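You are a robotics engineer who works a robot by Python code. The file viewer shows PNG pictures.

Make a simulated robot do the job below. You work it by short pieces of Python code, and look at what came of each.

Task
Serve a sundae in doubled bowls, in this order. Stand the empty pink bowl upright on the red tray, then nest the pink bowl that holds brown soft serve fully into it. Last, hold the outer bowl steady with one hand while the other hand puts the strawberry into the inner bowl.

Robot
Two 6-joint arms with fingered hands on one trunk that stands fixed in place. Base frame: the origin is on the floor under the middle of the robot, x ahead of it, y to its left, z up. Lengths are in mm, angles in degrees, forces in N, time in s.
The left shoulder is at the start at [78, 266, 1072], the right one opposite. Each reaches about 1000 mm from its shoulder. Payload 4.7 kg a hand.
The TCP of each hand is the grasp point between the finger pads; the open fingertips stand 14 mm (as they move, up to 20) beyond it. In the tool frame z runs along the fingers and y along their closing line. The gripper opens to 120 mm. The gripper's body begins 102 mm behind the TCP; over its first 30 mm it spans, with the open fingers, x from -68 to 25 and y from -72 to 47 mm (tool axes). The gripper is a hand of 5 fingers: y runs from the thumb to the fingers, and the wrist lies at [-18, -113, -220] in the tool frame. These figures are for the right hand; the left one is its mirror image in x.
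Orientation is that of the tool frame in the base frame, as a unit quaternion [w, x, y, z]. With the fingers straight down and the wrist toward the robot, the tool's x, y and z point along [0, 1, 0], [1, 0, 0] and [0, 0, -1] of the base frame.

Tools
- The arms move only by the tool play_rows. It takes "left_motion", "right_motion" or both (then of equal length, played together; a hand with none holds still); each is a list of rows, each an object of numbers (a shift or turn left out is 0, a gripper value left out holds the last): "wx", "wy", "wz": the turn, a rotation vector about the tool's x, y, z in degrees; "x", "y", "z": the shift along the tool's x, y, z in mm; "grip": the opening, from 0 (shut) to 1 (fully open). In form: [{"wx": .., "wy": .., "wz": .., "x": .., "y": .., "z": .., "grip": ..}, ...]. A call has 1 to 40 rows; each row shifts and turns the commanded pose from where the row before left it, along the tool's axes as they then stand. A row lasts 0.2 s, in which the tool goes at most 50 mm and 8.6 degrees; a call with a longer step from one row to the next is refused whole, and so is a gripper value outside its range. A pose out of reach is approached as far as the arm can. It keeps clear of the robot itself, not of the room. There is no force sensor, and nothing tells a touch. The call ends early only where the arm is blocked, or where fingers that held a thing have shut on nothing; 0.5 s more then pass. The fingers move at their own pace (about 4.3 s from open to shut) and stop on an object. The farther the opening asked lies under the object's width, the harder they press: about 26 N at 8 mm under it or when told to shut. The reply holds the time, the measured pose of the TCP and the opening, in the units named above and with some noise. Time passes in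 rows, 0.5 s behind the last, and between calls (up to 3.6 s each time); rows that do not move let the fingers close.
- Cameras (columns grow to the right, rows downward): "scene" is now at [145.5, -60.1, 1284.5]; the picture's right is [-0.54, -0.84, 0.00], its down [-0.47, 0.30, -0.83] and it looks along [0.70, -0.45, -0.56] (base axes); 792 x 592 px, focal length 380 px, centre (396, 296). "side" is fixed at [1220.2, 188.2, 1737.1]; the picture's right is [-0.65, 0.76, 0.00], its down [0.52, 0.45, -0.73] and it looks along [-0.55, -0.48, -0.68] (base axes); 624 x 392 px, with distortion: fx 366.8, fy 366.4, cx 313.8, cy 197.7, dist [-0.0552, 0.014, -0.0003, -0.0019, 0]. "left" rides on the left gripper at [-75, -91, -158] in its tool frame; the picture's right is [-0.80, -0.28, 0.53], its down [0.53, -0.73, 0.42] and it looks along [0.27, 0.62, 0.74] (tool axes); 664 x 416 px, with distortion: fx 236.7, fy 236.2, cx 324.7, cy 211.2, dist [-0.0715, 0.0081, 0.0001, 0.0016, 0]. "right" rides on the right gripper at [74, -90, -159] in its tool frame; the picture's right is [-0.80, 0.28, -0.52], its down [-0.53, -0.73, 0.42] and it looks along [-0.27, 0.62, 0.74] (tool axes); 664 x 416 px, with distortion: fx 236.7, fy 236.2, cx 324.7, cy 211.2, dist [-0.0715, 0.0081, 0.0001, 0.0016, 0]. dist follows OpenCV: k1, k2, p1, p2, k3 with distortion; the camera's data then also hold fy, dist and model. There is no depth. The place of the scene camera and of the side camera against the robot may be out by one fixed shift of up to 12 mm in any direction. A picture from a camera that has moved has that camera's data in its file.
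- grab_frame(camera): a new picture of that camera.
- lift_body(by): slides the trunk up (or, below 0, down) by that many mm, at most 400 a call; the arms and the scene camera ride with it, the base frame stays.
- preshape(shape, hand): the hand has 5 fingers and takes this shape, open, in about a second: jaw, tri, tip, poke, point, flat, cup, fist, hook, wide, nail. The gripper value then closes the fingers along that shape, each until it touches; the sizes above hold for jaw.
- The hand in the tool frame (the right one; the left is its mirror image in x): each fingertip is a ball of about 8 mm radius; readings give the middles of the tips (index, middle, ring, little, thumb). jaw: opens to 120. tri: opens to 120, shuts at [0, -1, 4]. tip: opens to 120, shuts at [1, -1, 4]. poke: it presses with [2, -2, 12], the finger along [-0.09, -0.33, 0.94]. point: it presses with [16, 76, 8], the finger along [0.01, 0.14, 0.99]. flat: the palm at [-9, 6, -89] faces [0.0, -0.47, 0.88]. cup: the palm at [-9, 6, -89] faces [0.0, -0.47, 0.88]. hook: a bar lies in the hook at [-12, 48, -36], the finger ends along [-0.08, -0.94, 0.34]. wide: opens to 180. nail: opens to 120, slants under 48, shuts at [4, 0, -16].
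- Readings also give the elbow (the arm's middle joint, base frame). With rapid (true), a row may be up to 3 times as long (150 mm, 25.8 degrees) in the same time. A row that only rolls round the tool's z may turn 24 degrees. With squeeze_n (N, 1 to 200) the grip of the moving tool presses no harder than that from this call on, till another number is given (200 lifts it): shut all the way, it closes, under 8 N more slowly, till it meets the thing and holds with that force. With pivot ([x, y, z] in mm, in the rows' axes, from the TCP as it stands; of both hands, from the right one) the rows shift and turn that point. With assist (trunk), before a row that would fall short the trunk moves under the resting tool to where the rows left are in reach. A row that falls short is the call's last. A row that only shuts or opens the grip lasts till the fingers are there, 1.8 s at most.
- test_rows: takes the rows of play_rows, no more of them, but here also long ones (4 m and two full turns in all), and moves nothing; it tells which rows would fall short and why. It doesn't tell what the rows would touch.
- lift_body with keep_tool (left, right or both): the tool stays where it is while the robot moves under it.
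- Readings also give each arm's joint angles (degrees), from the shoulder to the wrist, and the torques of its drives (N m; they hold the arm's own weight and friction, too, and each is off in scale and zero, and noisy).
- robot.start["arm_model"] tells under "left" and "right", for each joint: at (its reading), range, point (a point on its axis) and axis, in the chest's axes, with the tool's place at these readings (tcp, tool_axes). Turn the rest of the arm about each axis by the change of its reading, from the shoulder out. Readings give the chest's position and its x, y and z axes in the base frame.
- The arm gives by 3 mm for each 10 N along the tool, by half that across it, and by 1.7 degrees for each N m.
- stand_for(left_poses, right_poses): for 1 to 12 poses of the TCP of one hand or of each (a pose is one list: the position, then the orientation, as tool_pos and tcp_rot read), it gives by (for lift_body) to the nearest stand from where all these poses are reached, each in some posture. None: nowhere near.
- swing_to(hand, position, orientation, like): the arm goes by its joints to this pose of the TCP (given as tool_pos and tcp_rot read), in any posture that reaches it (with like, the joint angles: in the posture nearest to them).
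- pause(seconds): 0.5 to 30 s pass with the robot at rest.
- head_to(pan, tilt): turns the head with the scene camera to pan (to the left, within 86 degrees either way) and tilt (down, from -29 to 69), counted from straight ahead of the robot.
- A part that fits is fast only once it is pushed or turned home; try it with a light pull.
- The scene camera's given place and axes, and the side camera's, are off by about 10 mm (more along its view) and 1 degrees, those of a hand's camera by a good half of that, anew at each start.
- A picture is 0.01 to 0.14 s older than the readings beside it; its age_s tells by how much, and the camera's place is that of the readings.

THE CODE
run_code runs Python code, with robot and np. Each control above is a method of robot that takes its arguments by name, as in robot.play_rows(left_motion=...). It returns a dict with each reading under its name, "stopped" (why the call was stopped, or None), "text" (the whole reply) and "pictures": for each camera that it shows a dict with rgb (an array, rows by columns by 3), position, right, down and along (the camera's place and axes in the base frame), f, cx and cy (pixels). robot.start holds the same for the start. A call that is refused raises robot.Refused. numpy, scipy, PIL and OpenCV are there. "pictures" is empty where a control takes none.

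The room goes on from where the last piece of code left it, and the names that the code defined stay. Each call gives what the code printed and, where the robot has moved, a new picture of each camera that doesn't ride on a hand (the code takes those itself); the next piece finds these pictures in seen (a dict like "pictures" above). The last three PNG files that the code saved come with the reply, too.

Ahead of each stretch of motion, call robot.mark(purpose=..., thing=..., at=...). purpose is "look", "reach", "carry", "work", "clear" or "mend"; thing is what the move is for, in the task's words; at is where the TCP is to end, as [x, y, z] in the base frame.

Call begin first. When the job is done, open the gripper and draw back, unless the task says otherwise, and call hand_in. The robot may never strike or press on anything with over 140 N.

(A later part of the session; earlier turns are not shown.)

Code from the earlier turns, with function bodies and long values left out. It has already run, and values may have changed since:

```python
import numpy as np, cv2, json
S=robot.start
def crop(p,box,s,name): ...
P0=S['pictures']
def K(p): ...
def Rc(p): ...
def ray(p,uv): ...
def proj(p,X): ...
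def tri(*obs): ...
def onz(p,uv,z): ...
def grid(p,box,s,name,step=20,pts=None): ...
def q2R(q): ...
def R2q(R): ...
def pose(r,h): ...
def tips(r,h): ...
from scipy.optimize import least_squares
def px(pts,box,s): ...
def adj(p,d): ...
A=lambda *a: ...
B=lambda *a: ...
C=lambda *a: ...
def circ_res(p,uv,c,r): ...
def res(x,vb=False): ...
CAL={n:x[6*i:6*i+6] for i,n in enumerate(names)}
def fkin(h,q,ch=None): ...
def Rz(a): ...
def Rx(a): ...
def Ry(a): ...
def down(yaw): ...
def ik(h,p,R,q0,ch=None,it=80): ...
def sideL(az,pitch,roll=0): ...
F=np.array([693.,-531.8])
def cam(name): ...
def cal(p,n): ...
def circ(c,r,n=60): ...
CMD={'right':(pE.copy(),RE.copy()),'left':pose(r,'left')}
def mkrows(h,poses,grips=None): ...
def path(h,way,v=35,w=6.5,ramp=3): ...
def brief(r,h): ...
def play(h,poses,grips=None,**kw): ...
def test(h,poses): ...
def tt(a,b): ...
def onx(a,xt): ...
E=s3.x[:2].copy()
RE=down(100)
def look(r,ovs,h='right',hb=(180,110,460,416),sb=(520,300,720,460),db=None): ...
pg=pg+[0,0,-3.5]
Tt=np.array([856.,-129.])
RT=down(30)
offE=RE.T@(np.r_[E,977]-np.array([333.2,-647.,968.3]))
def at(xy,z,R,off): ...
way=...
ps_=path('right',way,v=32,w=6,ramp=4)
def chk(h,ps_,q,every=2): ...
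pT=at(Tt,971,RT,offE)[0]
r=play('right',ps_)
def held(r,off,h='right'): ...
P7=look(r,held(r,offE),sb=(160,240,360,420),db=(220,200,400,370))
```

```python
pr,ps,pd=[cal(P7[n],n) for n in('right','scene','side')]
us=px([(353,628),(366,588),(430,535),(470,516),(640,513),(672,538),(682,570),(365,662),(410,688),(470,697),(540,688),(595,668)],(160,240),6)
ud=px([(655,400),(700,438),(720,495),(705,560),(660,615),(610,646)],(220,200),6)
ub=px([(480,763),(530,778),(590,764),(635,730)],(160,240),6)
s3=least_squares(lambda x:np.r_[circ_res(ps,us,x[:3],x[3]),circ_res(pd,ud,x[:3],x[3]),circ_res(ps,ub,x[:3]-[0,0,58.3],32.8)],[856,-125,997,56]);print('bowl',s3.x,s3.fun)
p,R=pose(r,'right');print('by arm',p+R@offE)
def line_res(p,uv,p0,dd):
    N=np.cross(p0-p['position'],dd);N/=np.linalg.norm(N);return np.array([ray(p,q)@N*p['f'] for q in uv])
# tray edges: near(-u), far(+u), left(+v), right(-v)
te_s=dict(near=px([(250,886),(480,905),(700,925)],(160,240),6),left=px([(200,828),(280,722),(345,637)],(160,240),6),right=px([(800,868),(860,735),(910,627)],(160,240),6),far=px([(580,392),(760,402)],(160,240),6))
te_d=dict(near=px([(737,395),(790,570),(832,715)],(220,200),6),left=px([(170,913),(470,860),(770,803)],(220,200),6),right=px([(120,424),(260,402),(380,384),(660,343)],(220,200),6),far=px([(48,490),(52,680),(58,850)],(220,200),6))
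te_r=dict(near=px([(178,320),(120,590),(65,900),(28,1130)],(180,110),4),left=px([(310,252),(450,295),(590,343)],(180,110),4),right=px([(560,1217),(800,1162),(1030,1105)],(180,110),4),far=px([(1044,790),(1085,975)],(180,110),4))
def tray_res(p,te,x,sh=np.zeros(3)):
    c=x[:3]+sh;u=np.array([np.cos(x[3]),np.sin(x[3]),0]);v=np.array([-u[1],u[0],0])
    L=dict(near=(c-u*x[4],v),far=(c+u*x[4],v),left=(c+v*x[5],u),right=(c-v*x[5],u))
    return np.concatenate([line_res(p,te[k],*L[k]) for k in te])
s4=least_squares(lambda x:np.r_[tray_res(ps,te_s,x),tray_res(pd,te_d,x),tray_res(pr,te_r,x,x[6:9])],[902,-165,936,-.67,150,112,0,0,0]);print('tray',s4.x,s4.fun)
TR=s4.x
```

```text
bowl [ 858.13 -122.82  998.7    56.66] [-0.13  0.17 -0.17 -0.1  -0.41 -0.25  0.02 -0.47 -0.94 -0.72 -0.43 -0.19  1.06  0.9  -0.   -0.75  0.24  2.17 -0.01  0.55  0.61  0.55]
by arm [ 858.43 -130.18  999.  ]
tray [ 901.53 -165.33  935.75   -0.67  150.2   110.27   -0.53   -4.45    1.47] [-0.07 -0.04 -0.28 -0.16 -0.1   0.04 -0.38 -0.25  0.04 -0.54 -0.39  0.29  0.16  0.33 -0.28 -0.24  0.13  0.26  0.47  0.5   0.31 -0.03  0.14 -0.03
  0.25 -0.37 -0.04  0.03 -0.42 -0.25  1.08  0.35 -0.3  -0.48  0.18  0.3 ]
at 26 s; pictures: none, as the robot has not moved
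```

```python
pT=at(Tt,971,RT,offE)[0]
p0=CMD['right'][0]
ps_=[(np.r_[pT[:2],z],RT) for z in (986,981,977,974,972,971)]
r=play('right',ps_)
P8=look(r,held(r,offE),sb=(160,240,360,420))
```

```text
right t 27.8 stopped None pos [852.5, -125.4, 972.1] cmd [ 852.7 -124.6  971. ] rot err [ 0.  -0.2  0.2] w 97.2
 tips [[6.9, 56.7, 3.7], [-13.4, 53.7, 4.2], [-32.0, 51.7, 0.0], [-49.8, 52.0, -14.6], [-1.3, -57.3, 3.5]]
 q [54.9, 7.8, 0.0, 59.4, 23.3, -76.2, -16.6] tau [21.44, 4.57, -0.05, 7.92, 0.22, 1.05, -0.03] chest [5.1, 2.3, 1319.8]
at 28 s; pictures: scene, side, a.png, b.png
```

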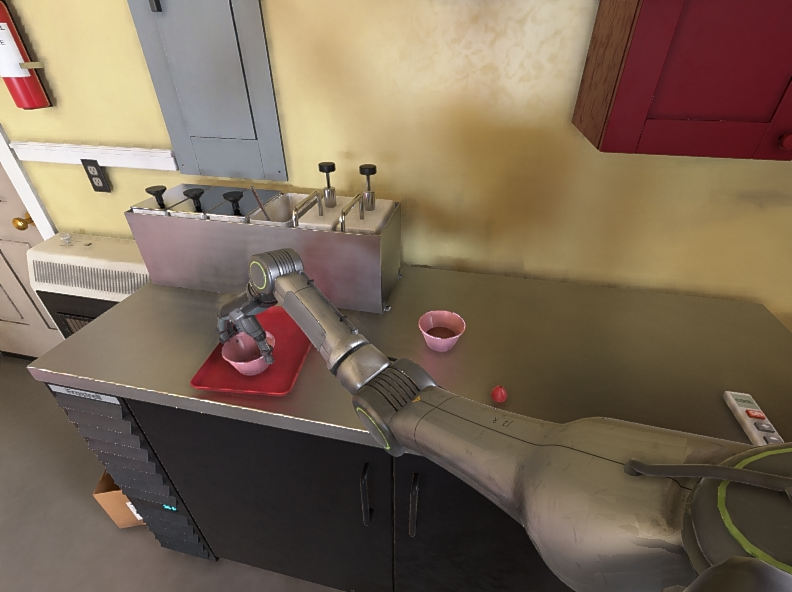

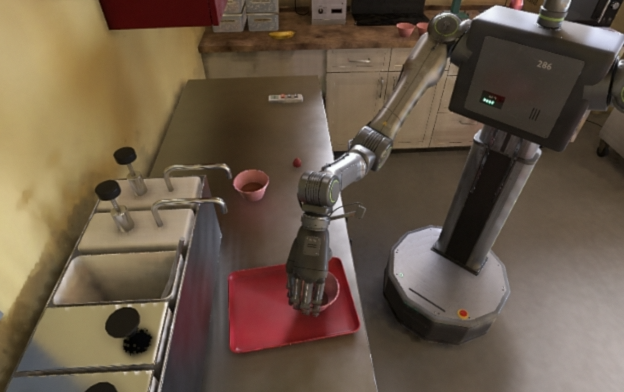

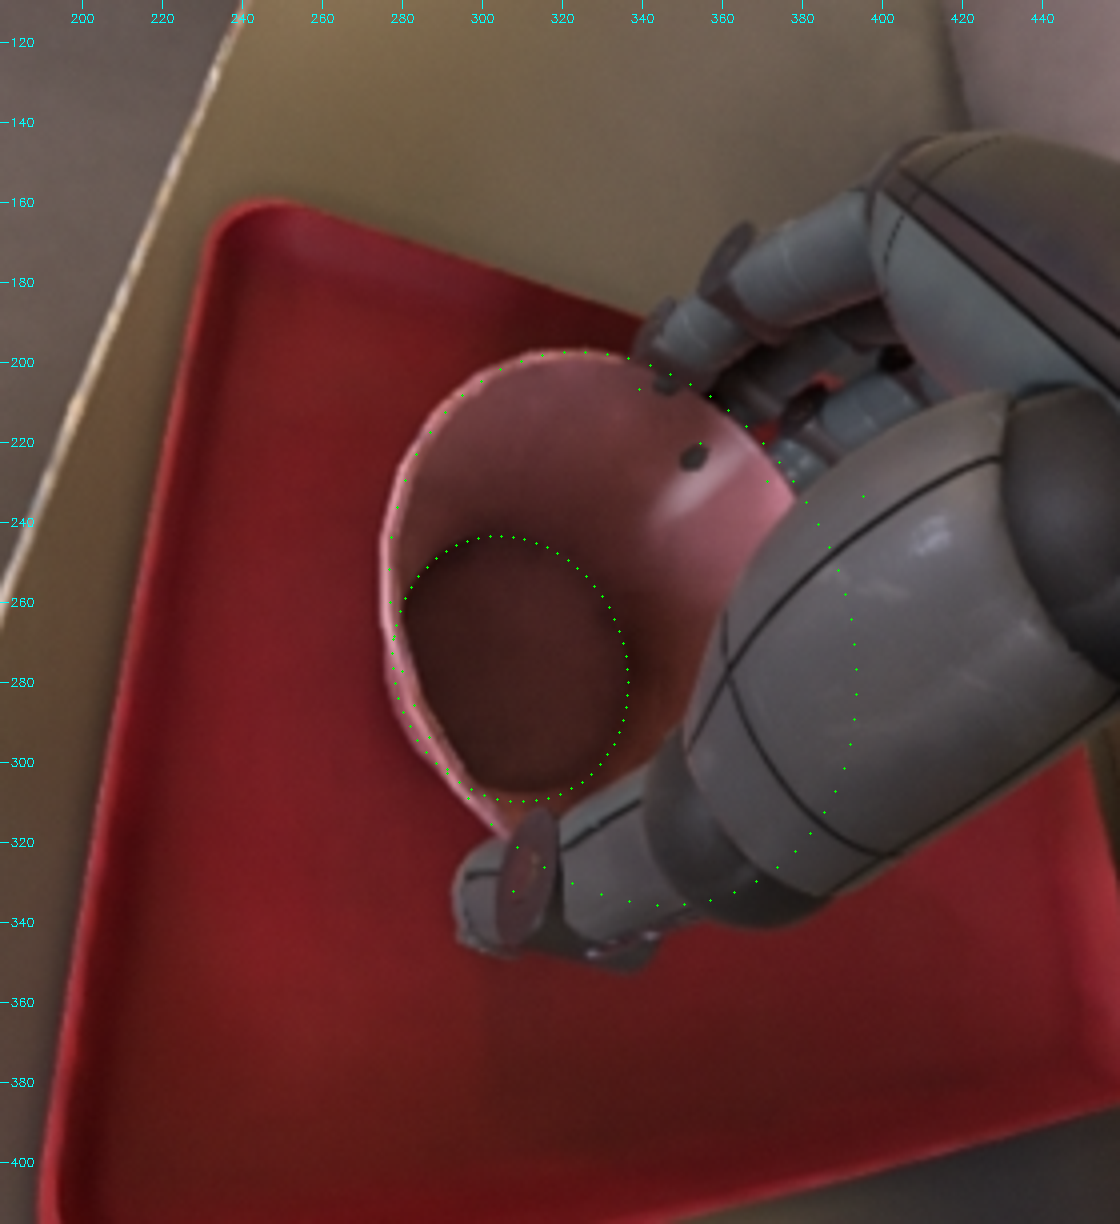

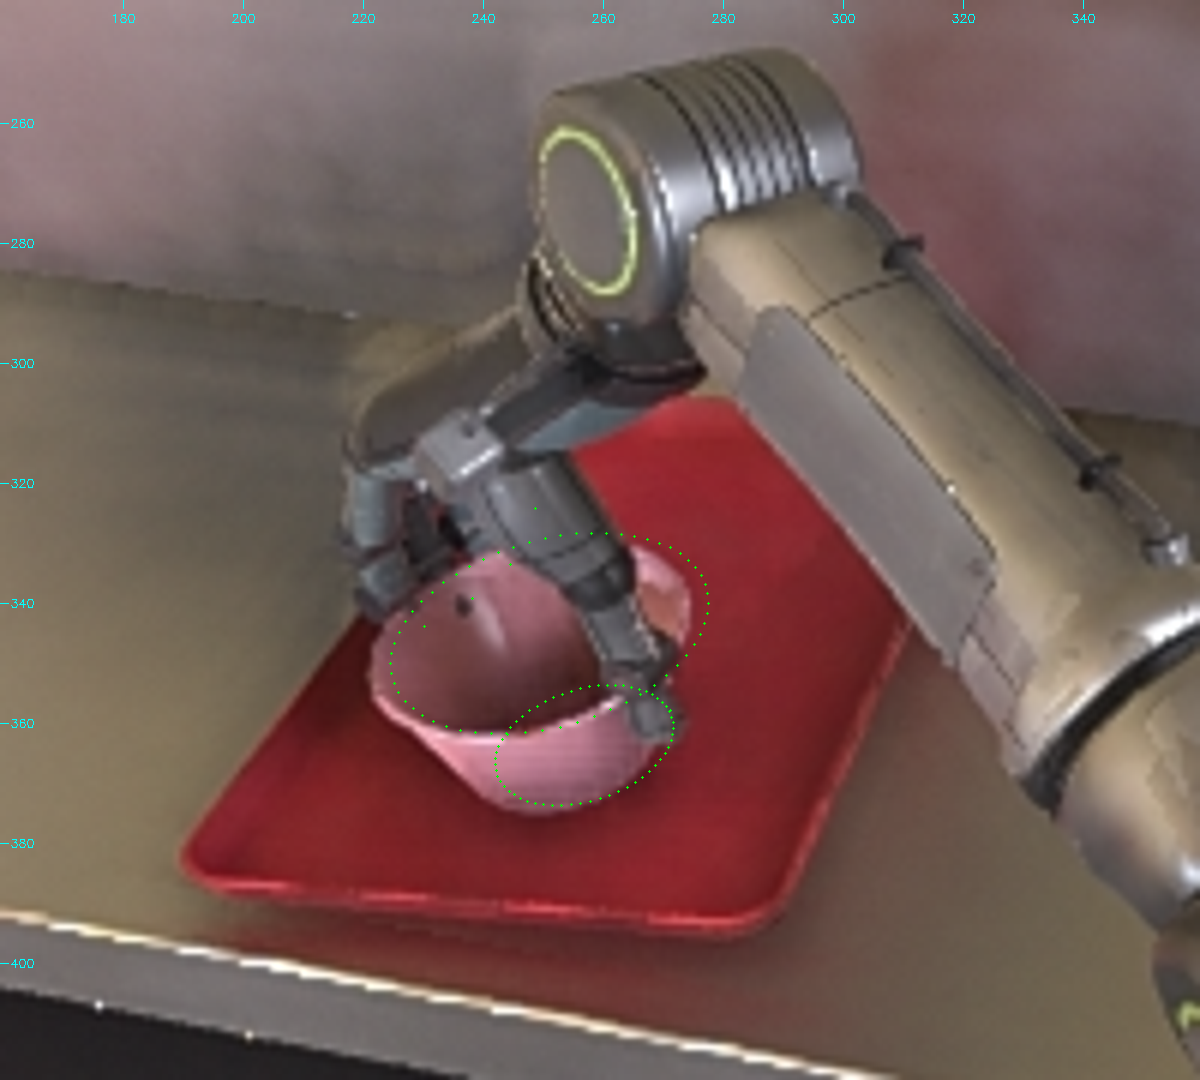

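```python
rT=r
RF=down(30);pF=np.r_[F+[0,-2],1008]+RF@[6,0,0]
robot.mark(purpose='clear',thing='empty pink bowl',at=[float(v) for v in pT])
r=play('right',[(pT,RT)],[.82])
if r['right_width']>125:
    ps_=path('right',[(pT+[0,0,28],RT),(pT+[-22,-40,58],RT),(pF+[18,45,24],RF),(pF,RF)],v=40,ramp=4)
    t=test('right',ps_)
    if 'every row' in t['text']:
        robot.mark(purpose='reach',thing='pink bowl that holds brown soft serve',at=[float(pF[0]),float(pF[1]),974.])
        r=play('right',ps_)
P9=look(r,[circ([*F,977],55.5),circ([856,-123,980],55.5)],sb=(180,240,530,420),db=(200,120,400,370))
```

```text
right t 29.8 stopped None pos [852.8, -125.2, 970.4] cmd [ 852.7 -124.6  971. ] rot err [0.  0.  0.2] w 147.7
 tips [[6.8, 82.0, -4.6], [-12.3, 82.0, -4.5], [-32.5, 82.3, -7.8], [-50.5, 79.3, -30.9], [0.1, -83.1, -6.4]]
 q [54.9, 7.7, 0.0, 59.4, 23.3, -76.2, -16.6] tau [22.46, 4.27, 0.16, 8.59, 0.35, 1.24, 0.02] chest [5.5, 2.2, 1319.7]
every row is in reach
right fingertips at the last pose, as now bent (base frame): [[758.0, -482.0, 1013.0], [768.0, -499.0, 1012.0], [779.0, -516.0, 1016.0], [784.0, -533.0, 1039.0], [618.0, -570.0, 1014.0]]
right t 34.3 stopped None pos [690.7, -528.4, 1006.1] cmd [ 690.  -528.6 1008. ] rot err [0.  0.  0.2] w 147.8
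 tips [[6.8, 82.0, -4.6], [-13.6, 82.3, -4.2], [-32.5, 82.3, -7.8], [-51.1, 79.8, -31.0], [0.1, -83.1, -6.4]]
 q [30.8, 51.6, 0.0, 79.7, 67.6, -80.0, -27.0] tau [15.55, 14.8, 0.14, 6.2, 0.58, 1.22, 0.07] chest [4.0, -0.9, 1320.9]
at 34 s; pictures: scene, side, a.png, b.png, c.png
```

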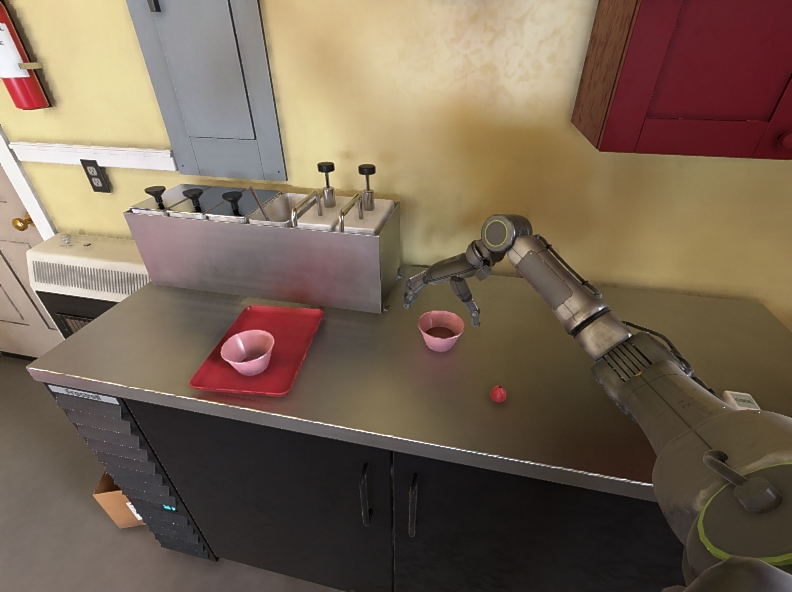

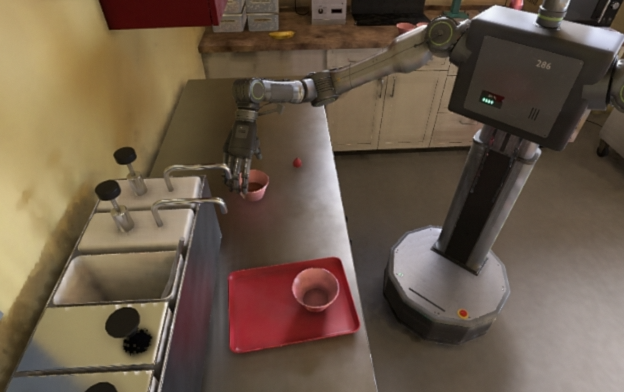

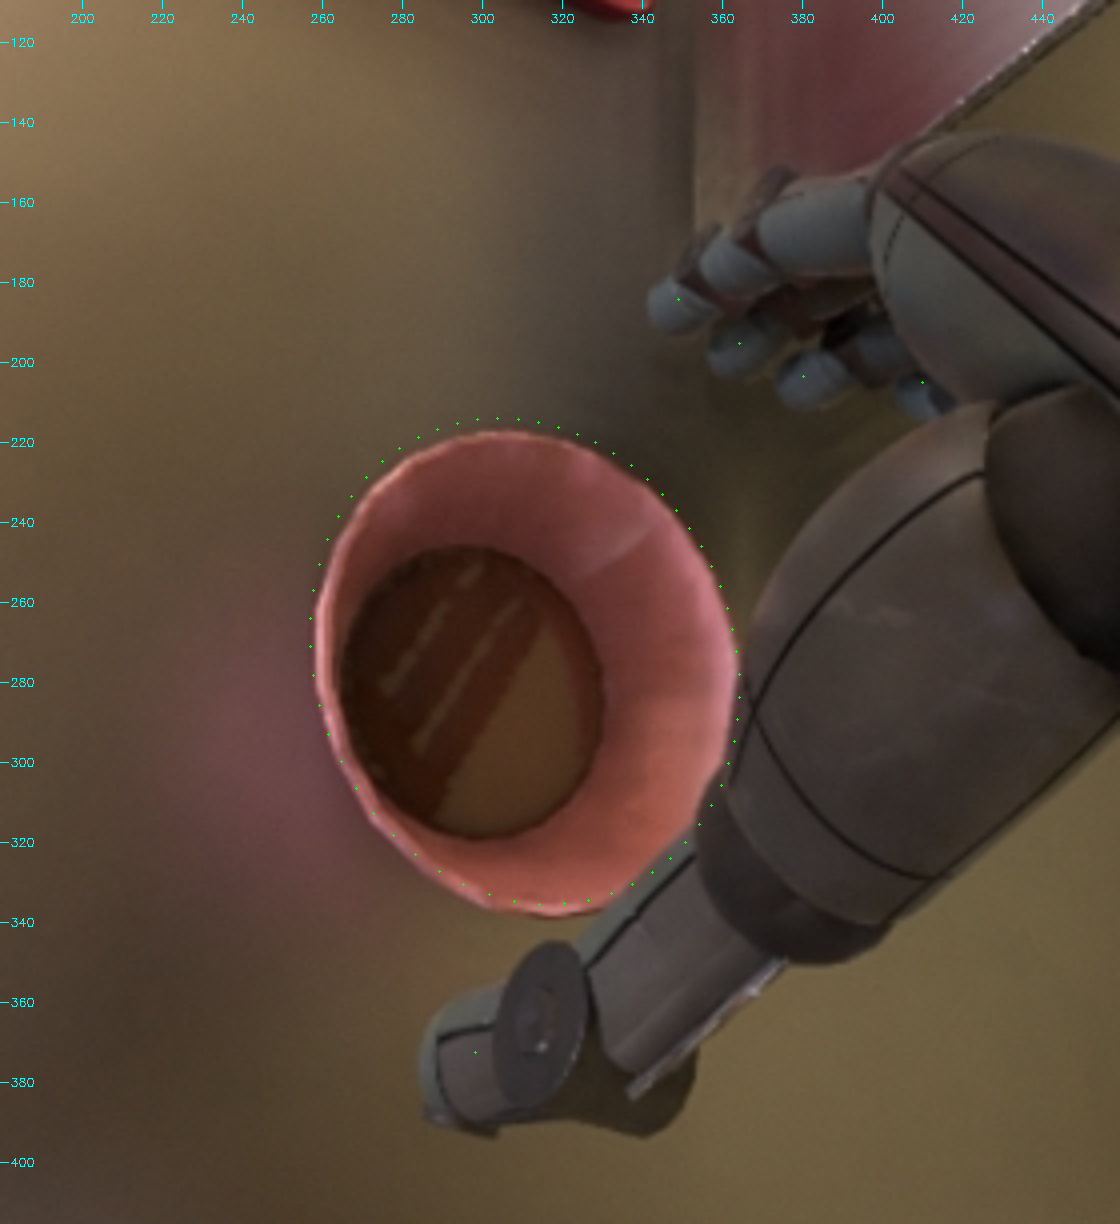

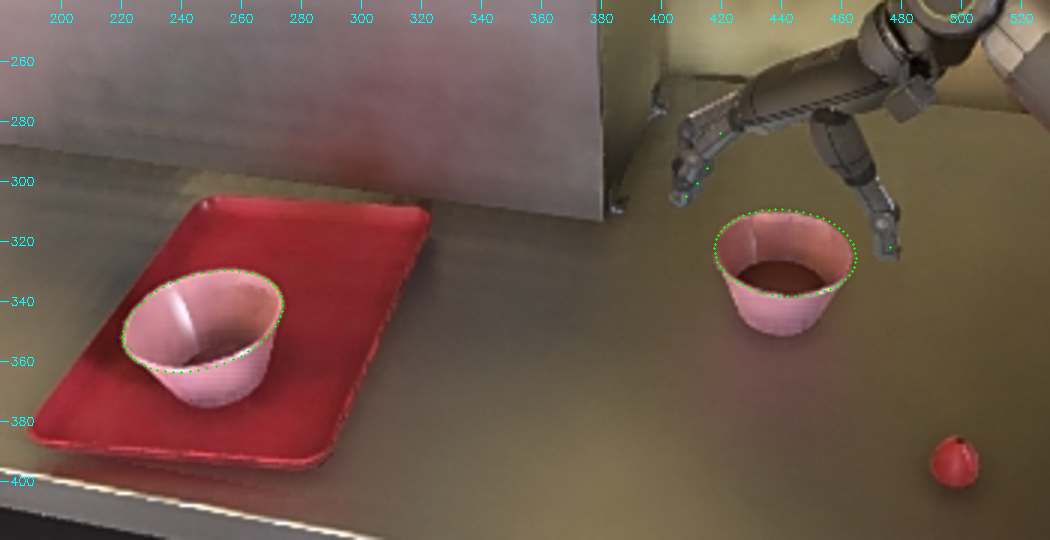

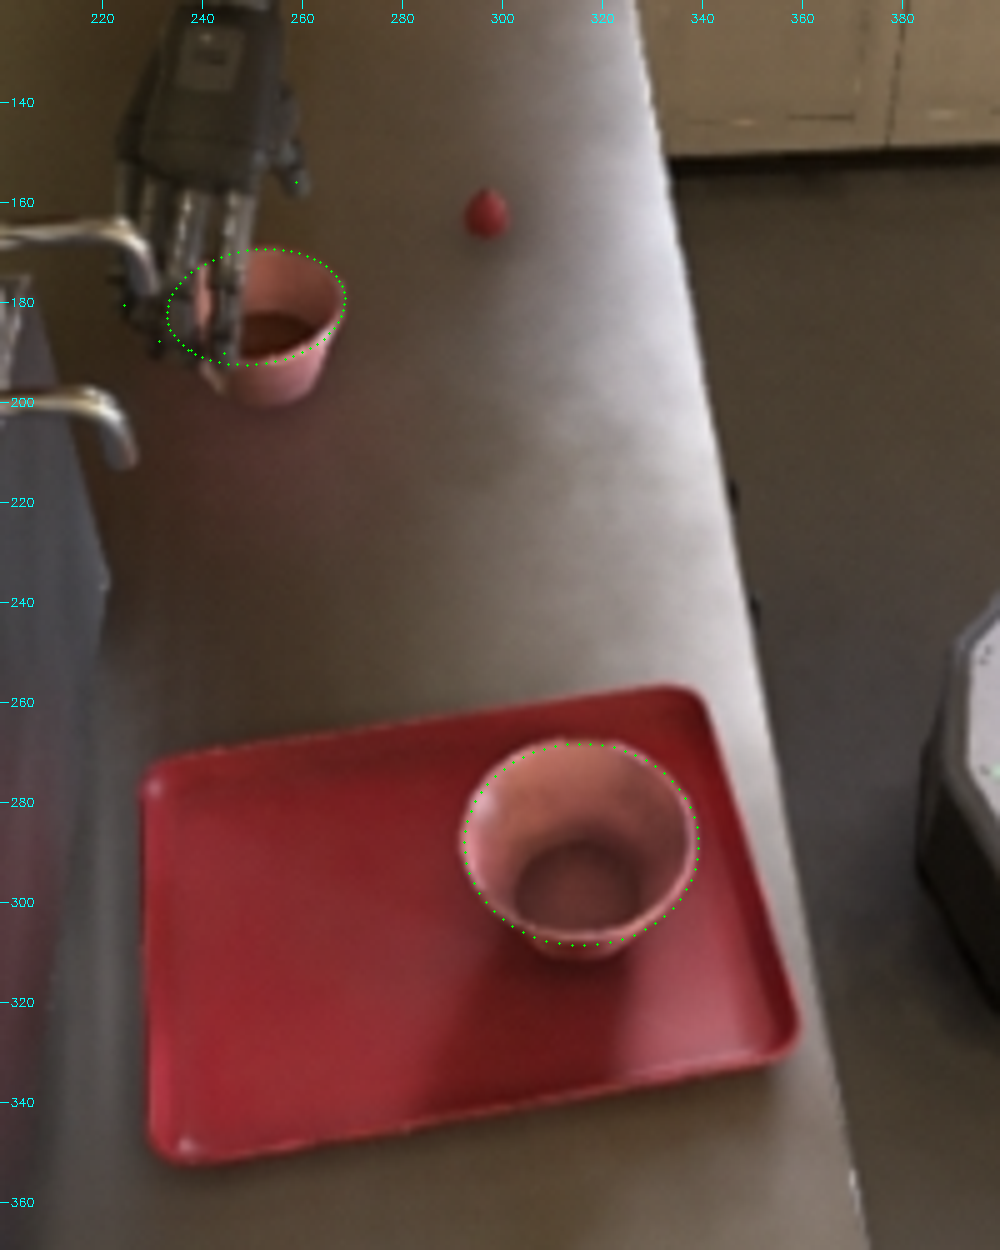

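```python
def toolcam(h):
    p,R=pose(S,h);c=dict(adj(P0[h],CAL[h]));c['position']=R.T@(c['position']-p)
    for k in('right','down','along'):c[k]=R.T@c[k]
    return c
TC={'right':toolcam('right')}
print(TC['right']['position'])
g=robot.grab_frame(camera='right');print([k for k in g], g.get('right_tool_pos'))
print([cam('right')['position'] for i in range(4)])
ur=px([(314,650),(328,565),(372,487),(440,443),(505,430),(580,443),(650,488),(705,560),(738,660),(730,750),(600,909),(550,917),(480,906),(420,870),(370,822),(330,740)],(180,110),4)
f=least_squares(lambda x:circ_res(TC['right'],ur,x,55.5),[-6,0,30]);print('F in tool',f.x,f.fun)
ur4=px([(314,650),(328,545),(372,482),(440,443),(500,432),(580,450),(640,492),(700,573),(545,912),(470,900),(415,868),(370,812),(330,745)],(180,110),4)
f4=least_squares(lambda x:circ_res(TC['right'],ur4,x,55.5),[-6,0,30]);print('E in tool at 1009.7',f4.x,f4.fun)
ur8=px([(380,570),(395,470),(440,397),(510,355),(570,347),(630,356),(770,465),(387,660),(425,750),(480,818)],(180,110),4)
f8=least_squares(lambda x:circ_res(TC['right'],ur8,x,55.5),[-6,0,-8]);print('E held in tool',f8.x,f8.fun)
p,R=pose(r,'right');print(p+R@f.x,CMD['right'][0]+R@f.x)
```

```text
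[  74.5   -90.21 -157.36]
['stopped', 'text', 'taken', 'pictures'] None
[array([ 576.2, -510.4, 1164.7]), array([ 576.2, -510.4, 1164.7]), array([ 576.2, -510.4, 1164.7]), array([ 576.2, -510.4, 1164.7])]
F in tool [-5.88  0.69 30.47] [ 0.19  0.45  0.05  0.48  0.07 -0.66 -0.71 -0.43 -0.21  1.41  0.29  0.01 -0.55 -0.11 -0.63  0.2 ]
E in tool at 1009.7 [-5.94  1.78 34.11] [ 0.86 -0.79 -0.58  0.21 -0.11 -0.18  0.29  0.49 -0.02 -0.71 -0.64  1.11  0.32]
E held in tool [-3.89  3.   -7.41] [ 1.05  0.23 -0.32 -0.21 -0.08 -0.41  0.65 -0.3  -0.42 -0.07]
[ 694.25 -533.14  975.63] [ 693.55 -533.34  977.53]
at 34 s; pictures: none, as the robot has not moved
```

```python
pg=CMD['right'][0]+RF@[-1.2,-1.5,33]
ps_=path('right',[(pg,RF)],v=9)
r=play('right',ps_,[.74]*len(ps_),squeeze_n=8)
if abs(r['right_tool_pos'][2]-974)<1.6:
    r=play('right',[(pg,RF)],[.52],squeeze_n=8)
P10=look(r,[circ([694,-533,977],55.5)],sb=(360,240,520,380),db=(200,110,320,220))
```

```text
right t 36.1 stopped None pos [689.9, -529.6, 973.8] cmd [ 689.3 -530.4  975. ] rot err [0.  0.  0.2] w 133.1
 tips [[7.1, 75.1, 0.3], [-13.4, 75.4, 1.1], [-33.0, 76.1, -3.8], [-51.1, 73.3, -27.7], [0.4, -75.8, -0.9]]
 q [29.1, 49.9, 0.0, 78.0, 66.5, -77.6, -29.4] tau [14.97, 14.08, 0.1, 5.71, 0.66, 1.25, 0.07] chest [3.9, -1.0, 1320.9]
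right t 37.6 stopped None pos [689.9, -529.8, 973.4] cmd [ 689.3 -530.4  975. ] rot err [0.  0.  0.2] w 100.3
 tips [[7.4, 58.1, 5.2], [-12.8, 59.6, 4.0], [-32.0, 54.6, -0.1], [-50.5, 56.0, -16.7], [-0.3, -57.6, 4.5]]
 q [29.0, 49.9, 0.0, 78.0, 66.5, -77.6, -29.4] tau [16.04, 14.36, 0.21, 6.26, 0.67, 1.17, 0.06] chest [4.0, -1.1, 1320.9]
at 38 s; pictures: scene, side, a.png, b.png, c.png
```

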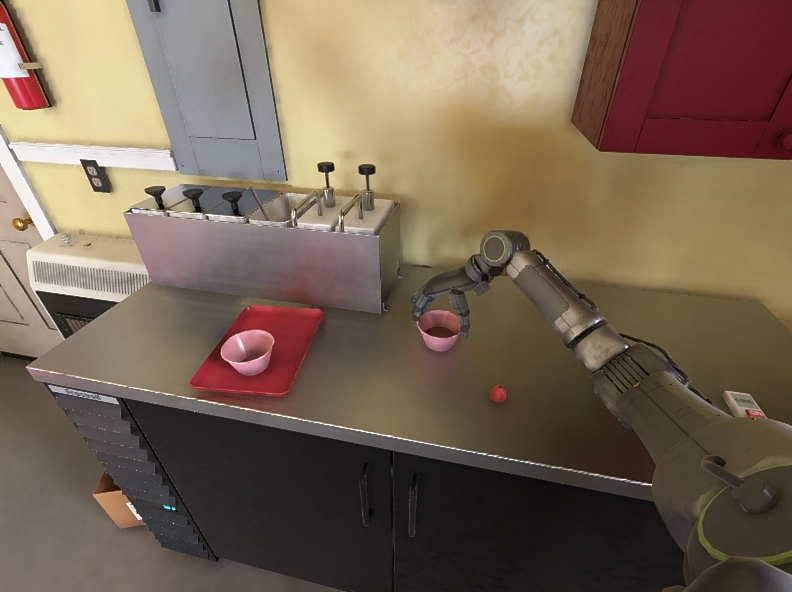

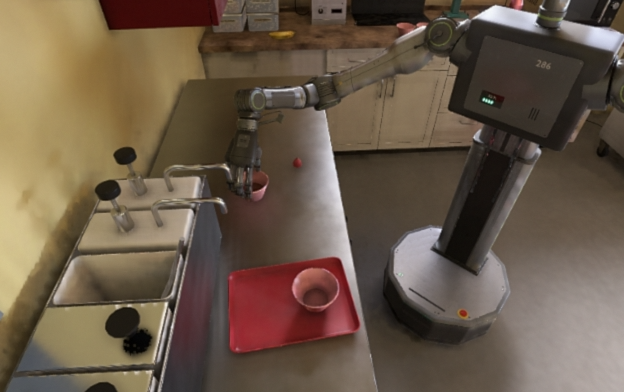

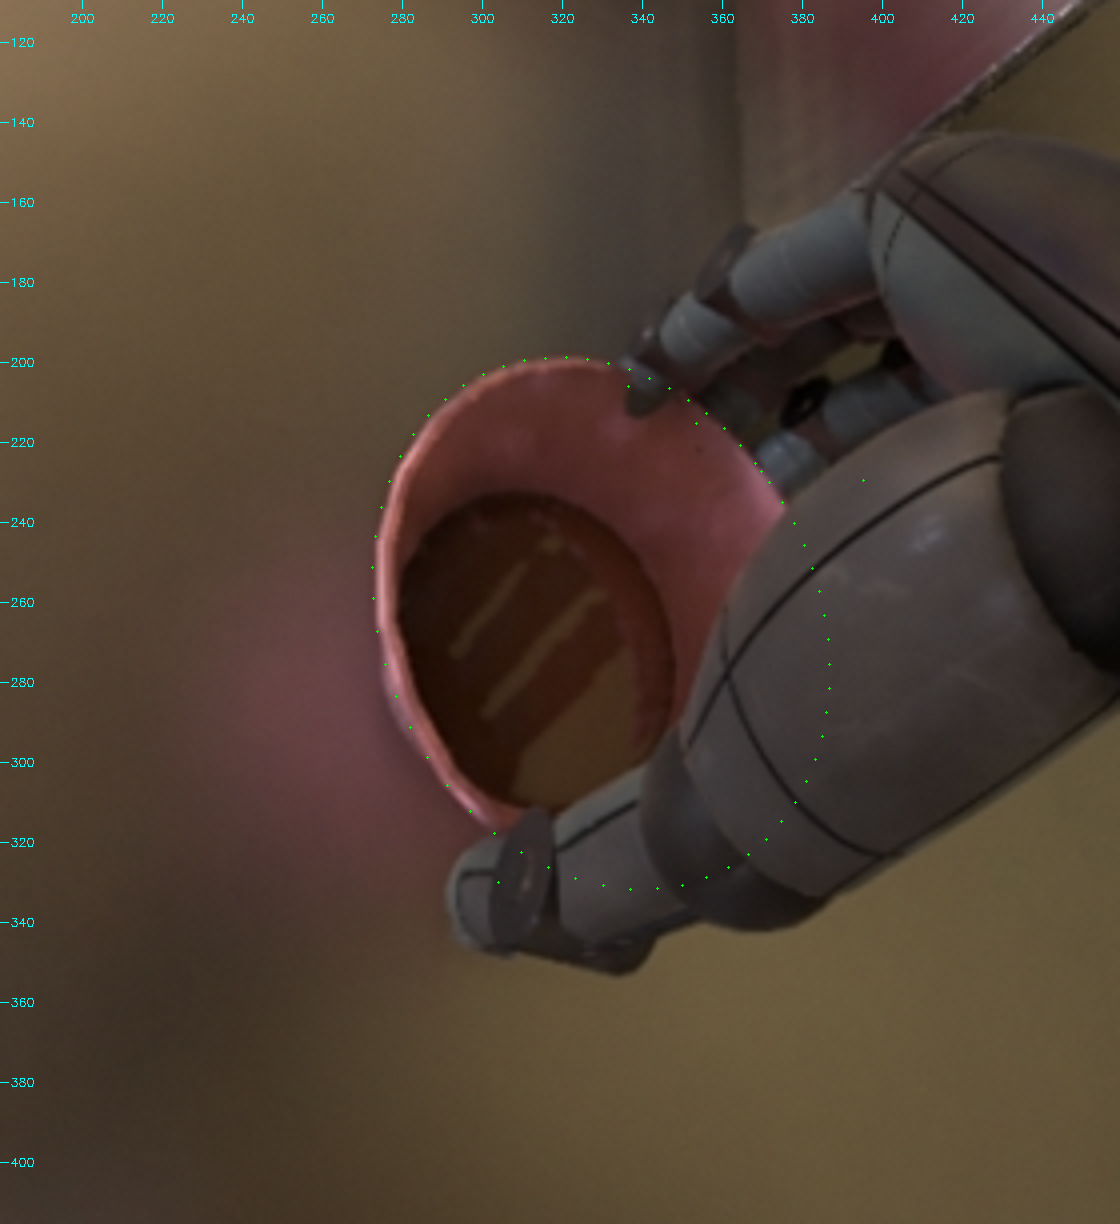

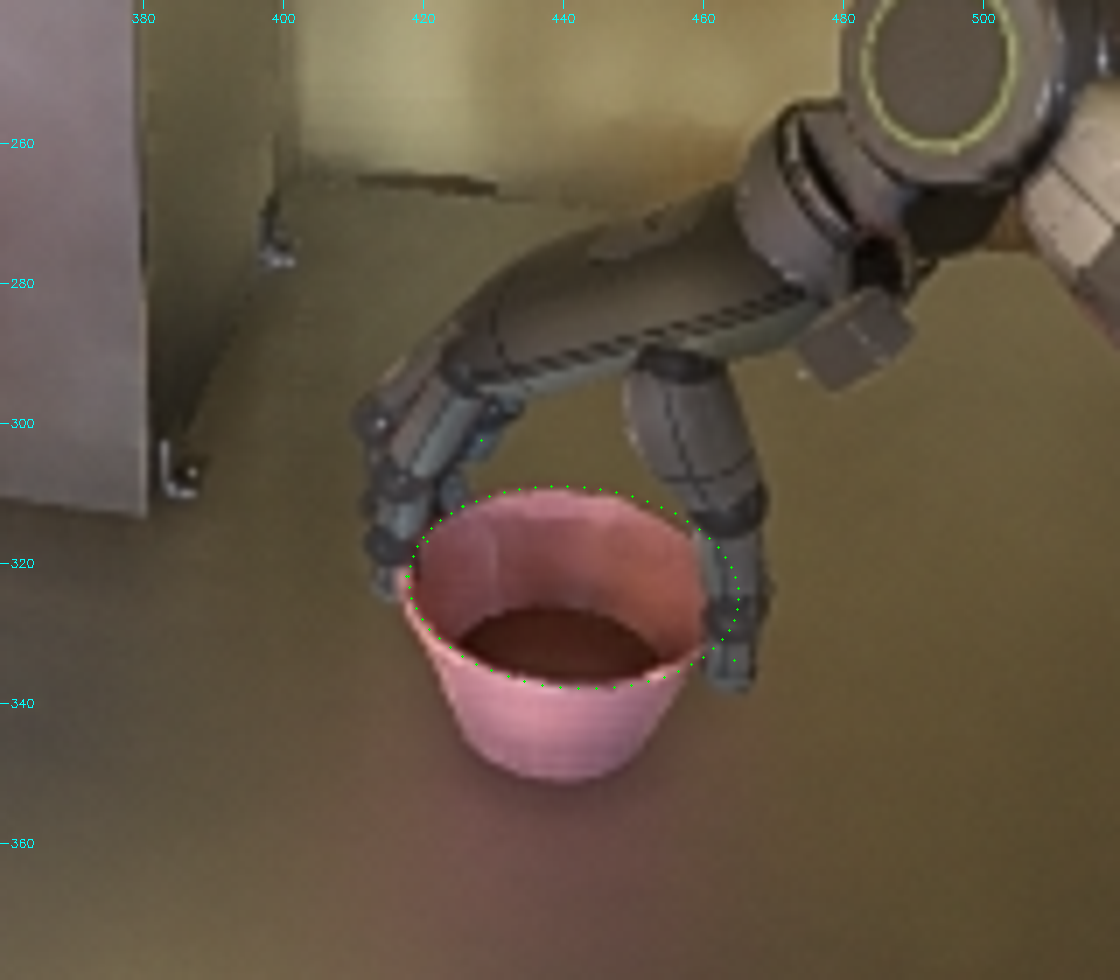

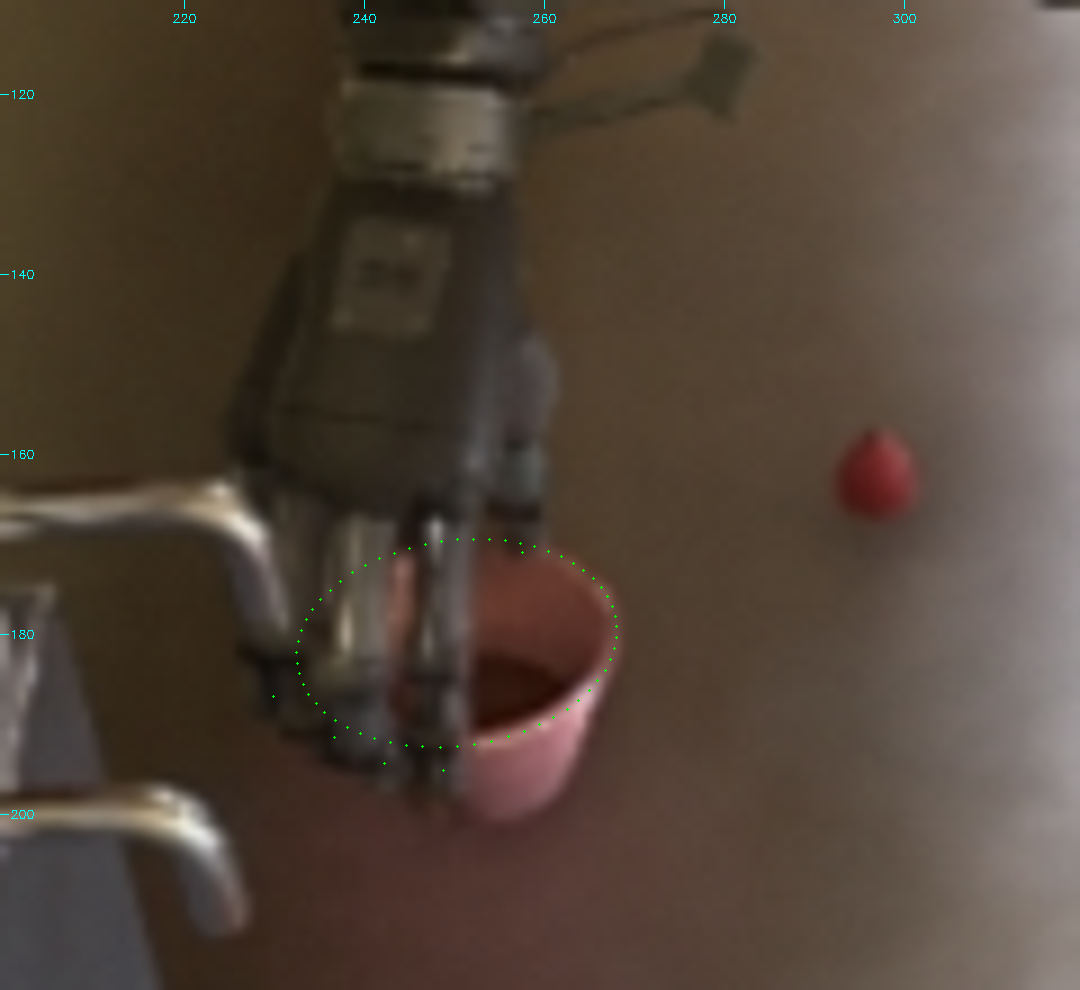

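```python
robot.mark(purpose='carry',thing='pink bowl that holds brown soft serve',at=[float(pT[0]),float(pT[1]),992.])
pgF=pg.copy()
r=play('right',path('right',[(pg+[0,0,16],RF)],v=9,ramp=2))
P11=look(r,[circ([694,-533,993],55.5)],sb=(360,240,520,380))
```

```text
right t 38.8 stopped None pos [690.8, -530.8, 990.1] cmd [ 689.3 -530.4  991. ] rot err [0.  0.  0.2] w 100.0
 tips [[7.4, 58.1, 5.2], [-12.8, 59.6, 4.0], [-32.0, 54.6, -0.1], [-50.5, 56.0, -16.7], [-0.3, -57.6, 4.5]]
 q [29.9, 50.8, 0.0, 78.8, 67.1, -78.8, -28.3] tau [15.97, 15.1, 0.66, 6.06, 0.67, 1.12, 0.09] chest [4.0, -1.0, 1320.9]
at 39 s; pictures: scene, side, a.png, b.png
```

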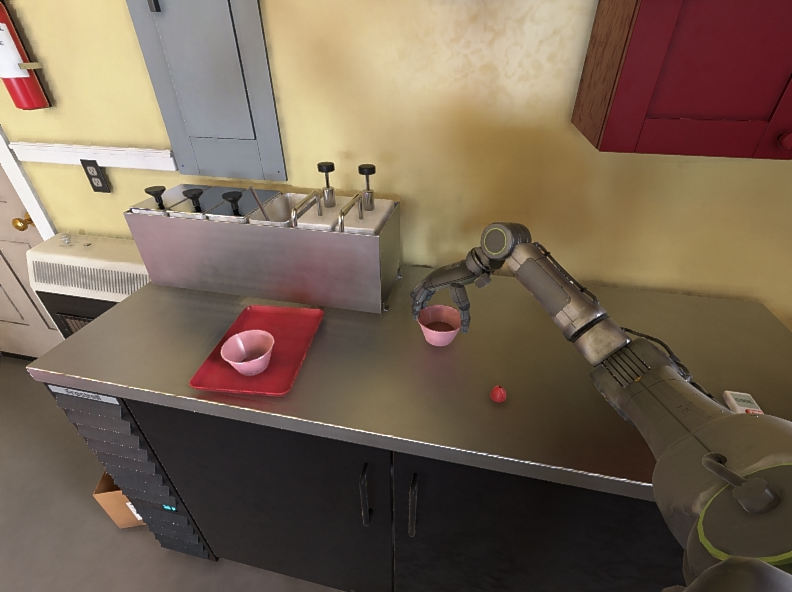

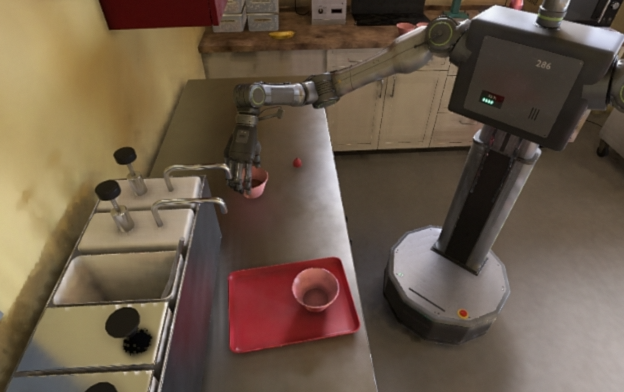

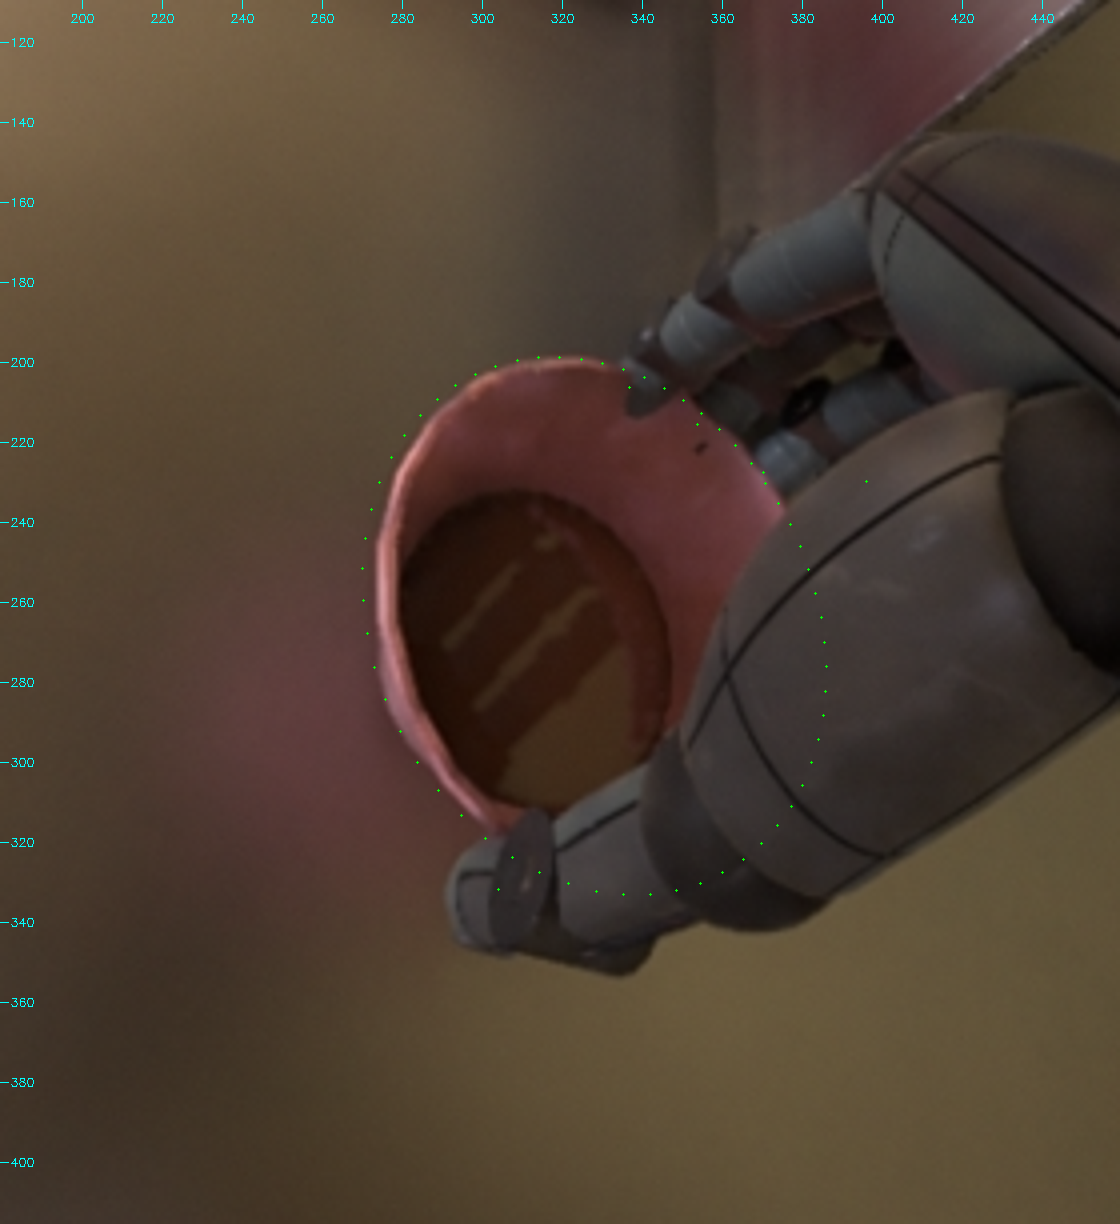

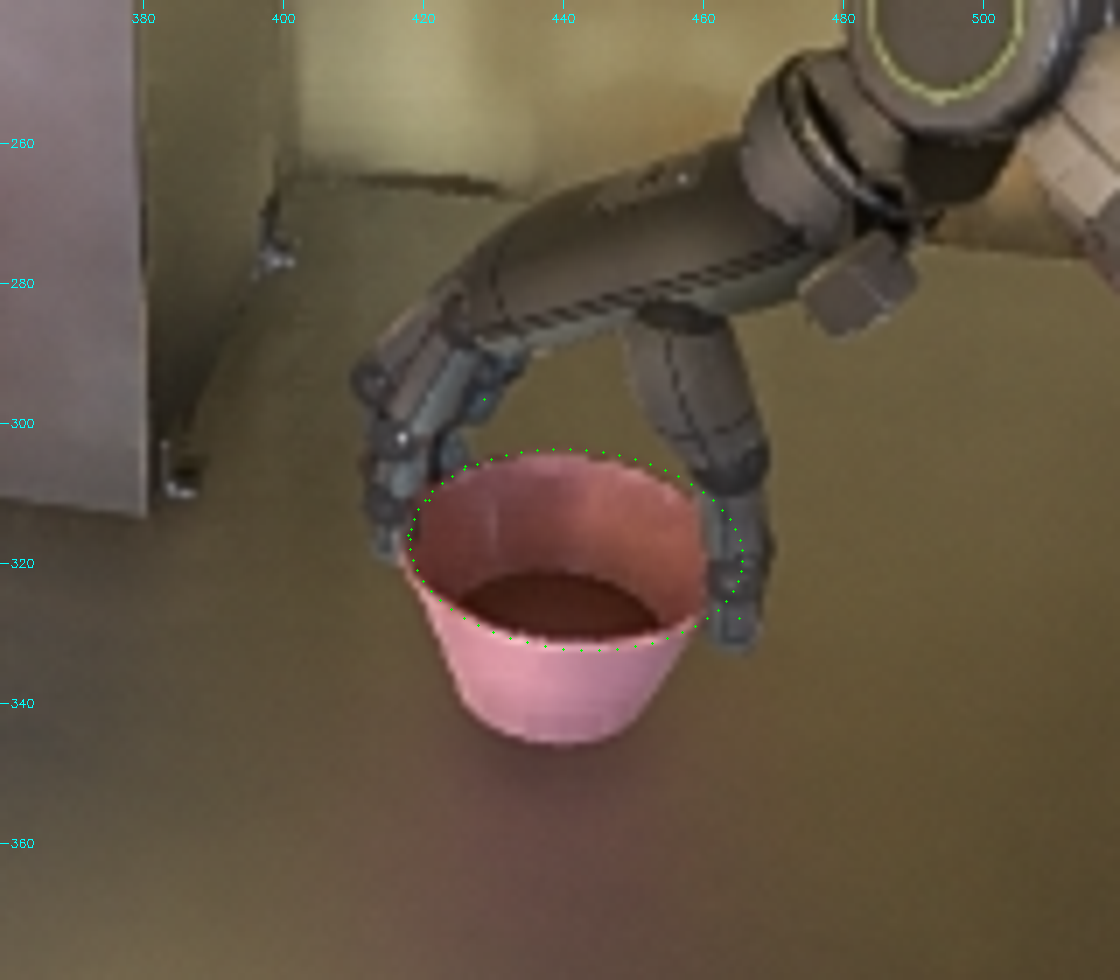

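```python
p0=CMD['right'][0]
ps_=path('right',[(p0+[4,30,26],RF),((750,-320,1056),RF),(np.r_[pT[:2]+[-16,-26],1060],RT),(np.r_[pT[:2],1036],RT)],v=26,ramp=5)
t=test('right',ps_);print(len(ps_))
if 'every row' in t['text']:
    r=play('right',ps_)
offF=np.array([-5.,1,-3.2])
P12=look(r,[circ([856,-123,980],55.5),circ([856,-123,r['right_tool_pos'][2]+3],55.5)],sb=(180,260,330,400),db=(250,210,380,340))
```

```text
every row is in reach
right fingertips at the last pose, as now bent (base frame): [[900.0, -90.0, 1031.0], [911.0, -107.0, 1032.0], [917.0, -125.0, 1036.0], [927.0, -141.0, 1053.0], [803.0, -154.0, 1032.0]]
23
right t 44.5 stopped None pos [854.8, -125.9, 1035.4] cmd [ 852.7 -124.6 1036. ] rot err [0.  0.  0.2] w 100.5
 tips [[7.4, 58.1, 5.2], [-13.0, 59.2, 4.8], [-32.0, 54.6, -0.1], [-50.5, 56.0, -16.7], [-0.3, -57.6, 4.5]]
 q [58.5, 9.3, 0.0, 63.1, 24.4, -83.0, -13.8] tau [22.92, 4.93, 0.35, 8.51, 0.44, 1.41, 0.04] chest [4.6, 2.1, 1320.2]
at 45 s; pictures: scene, side, a.png, b.png, c.png
```

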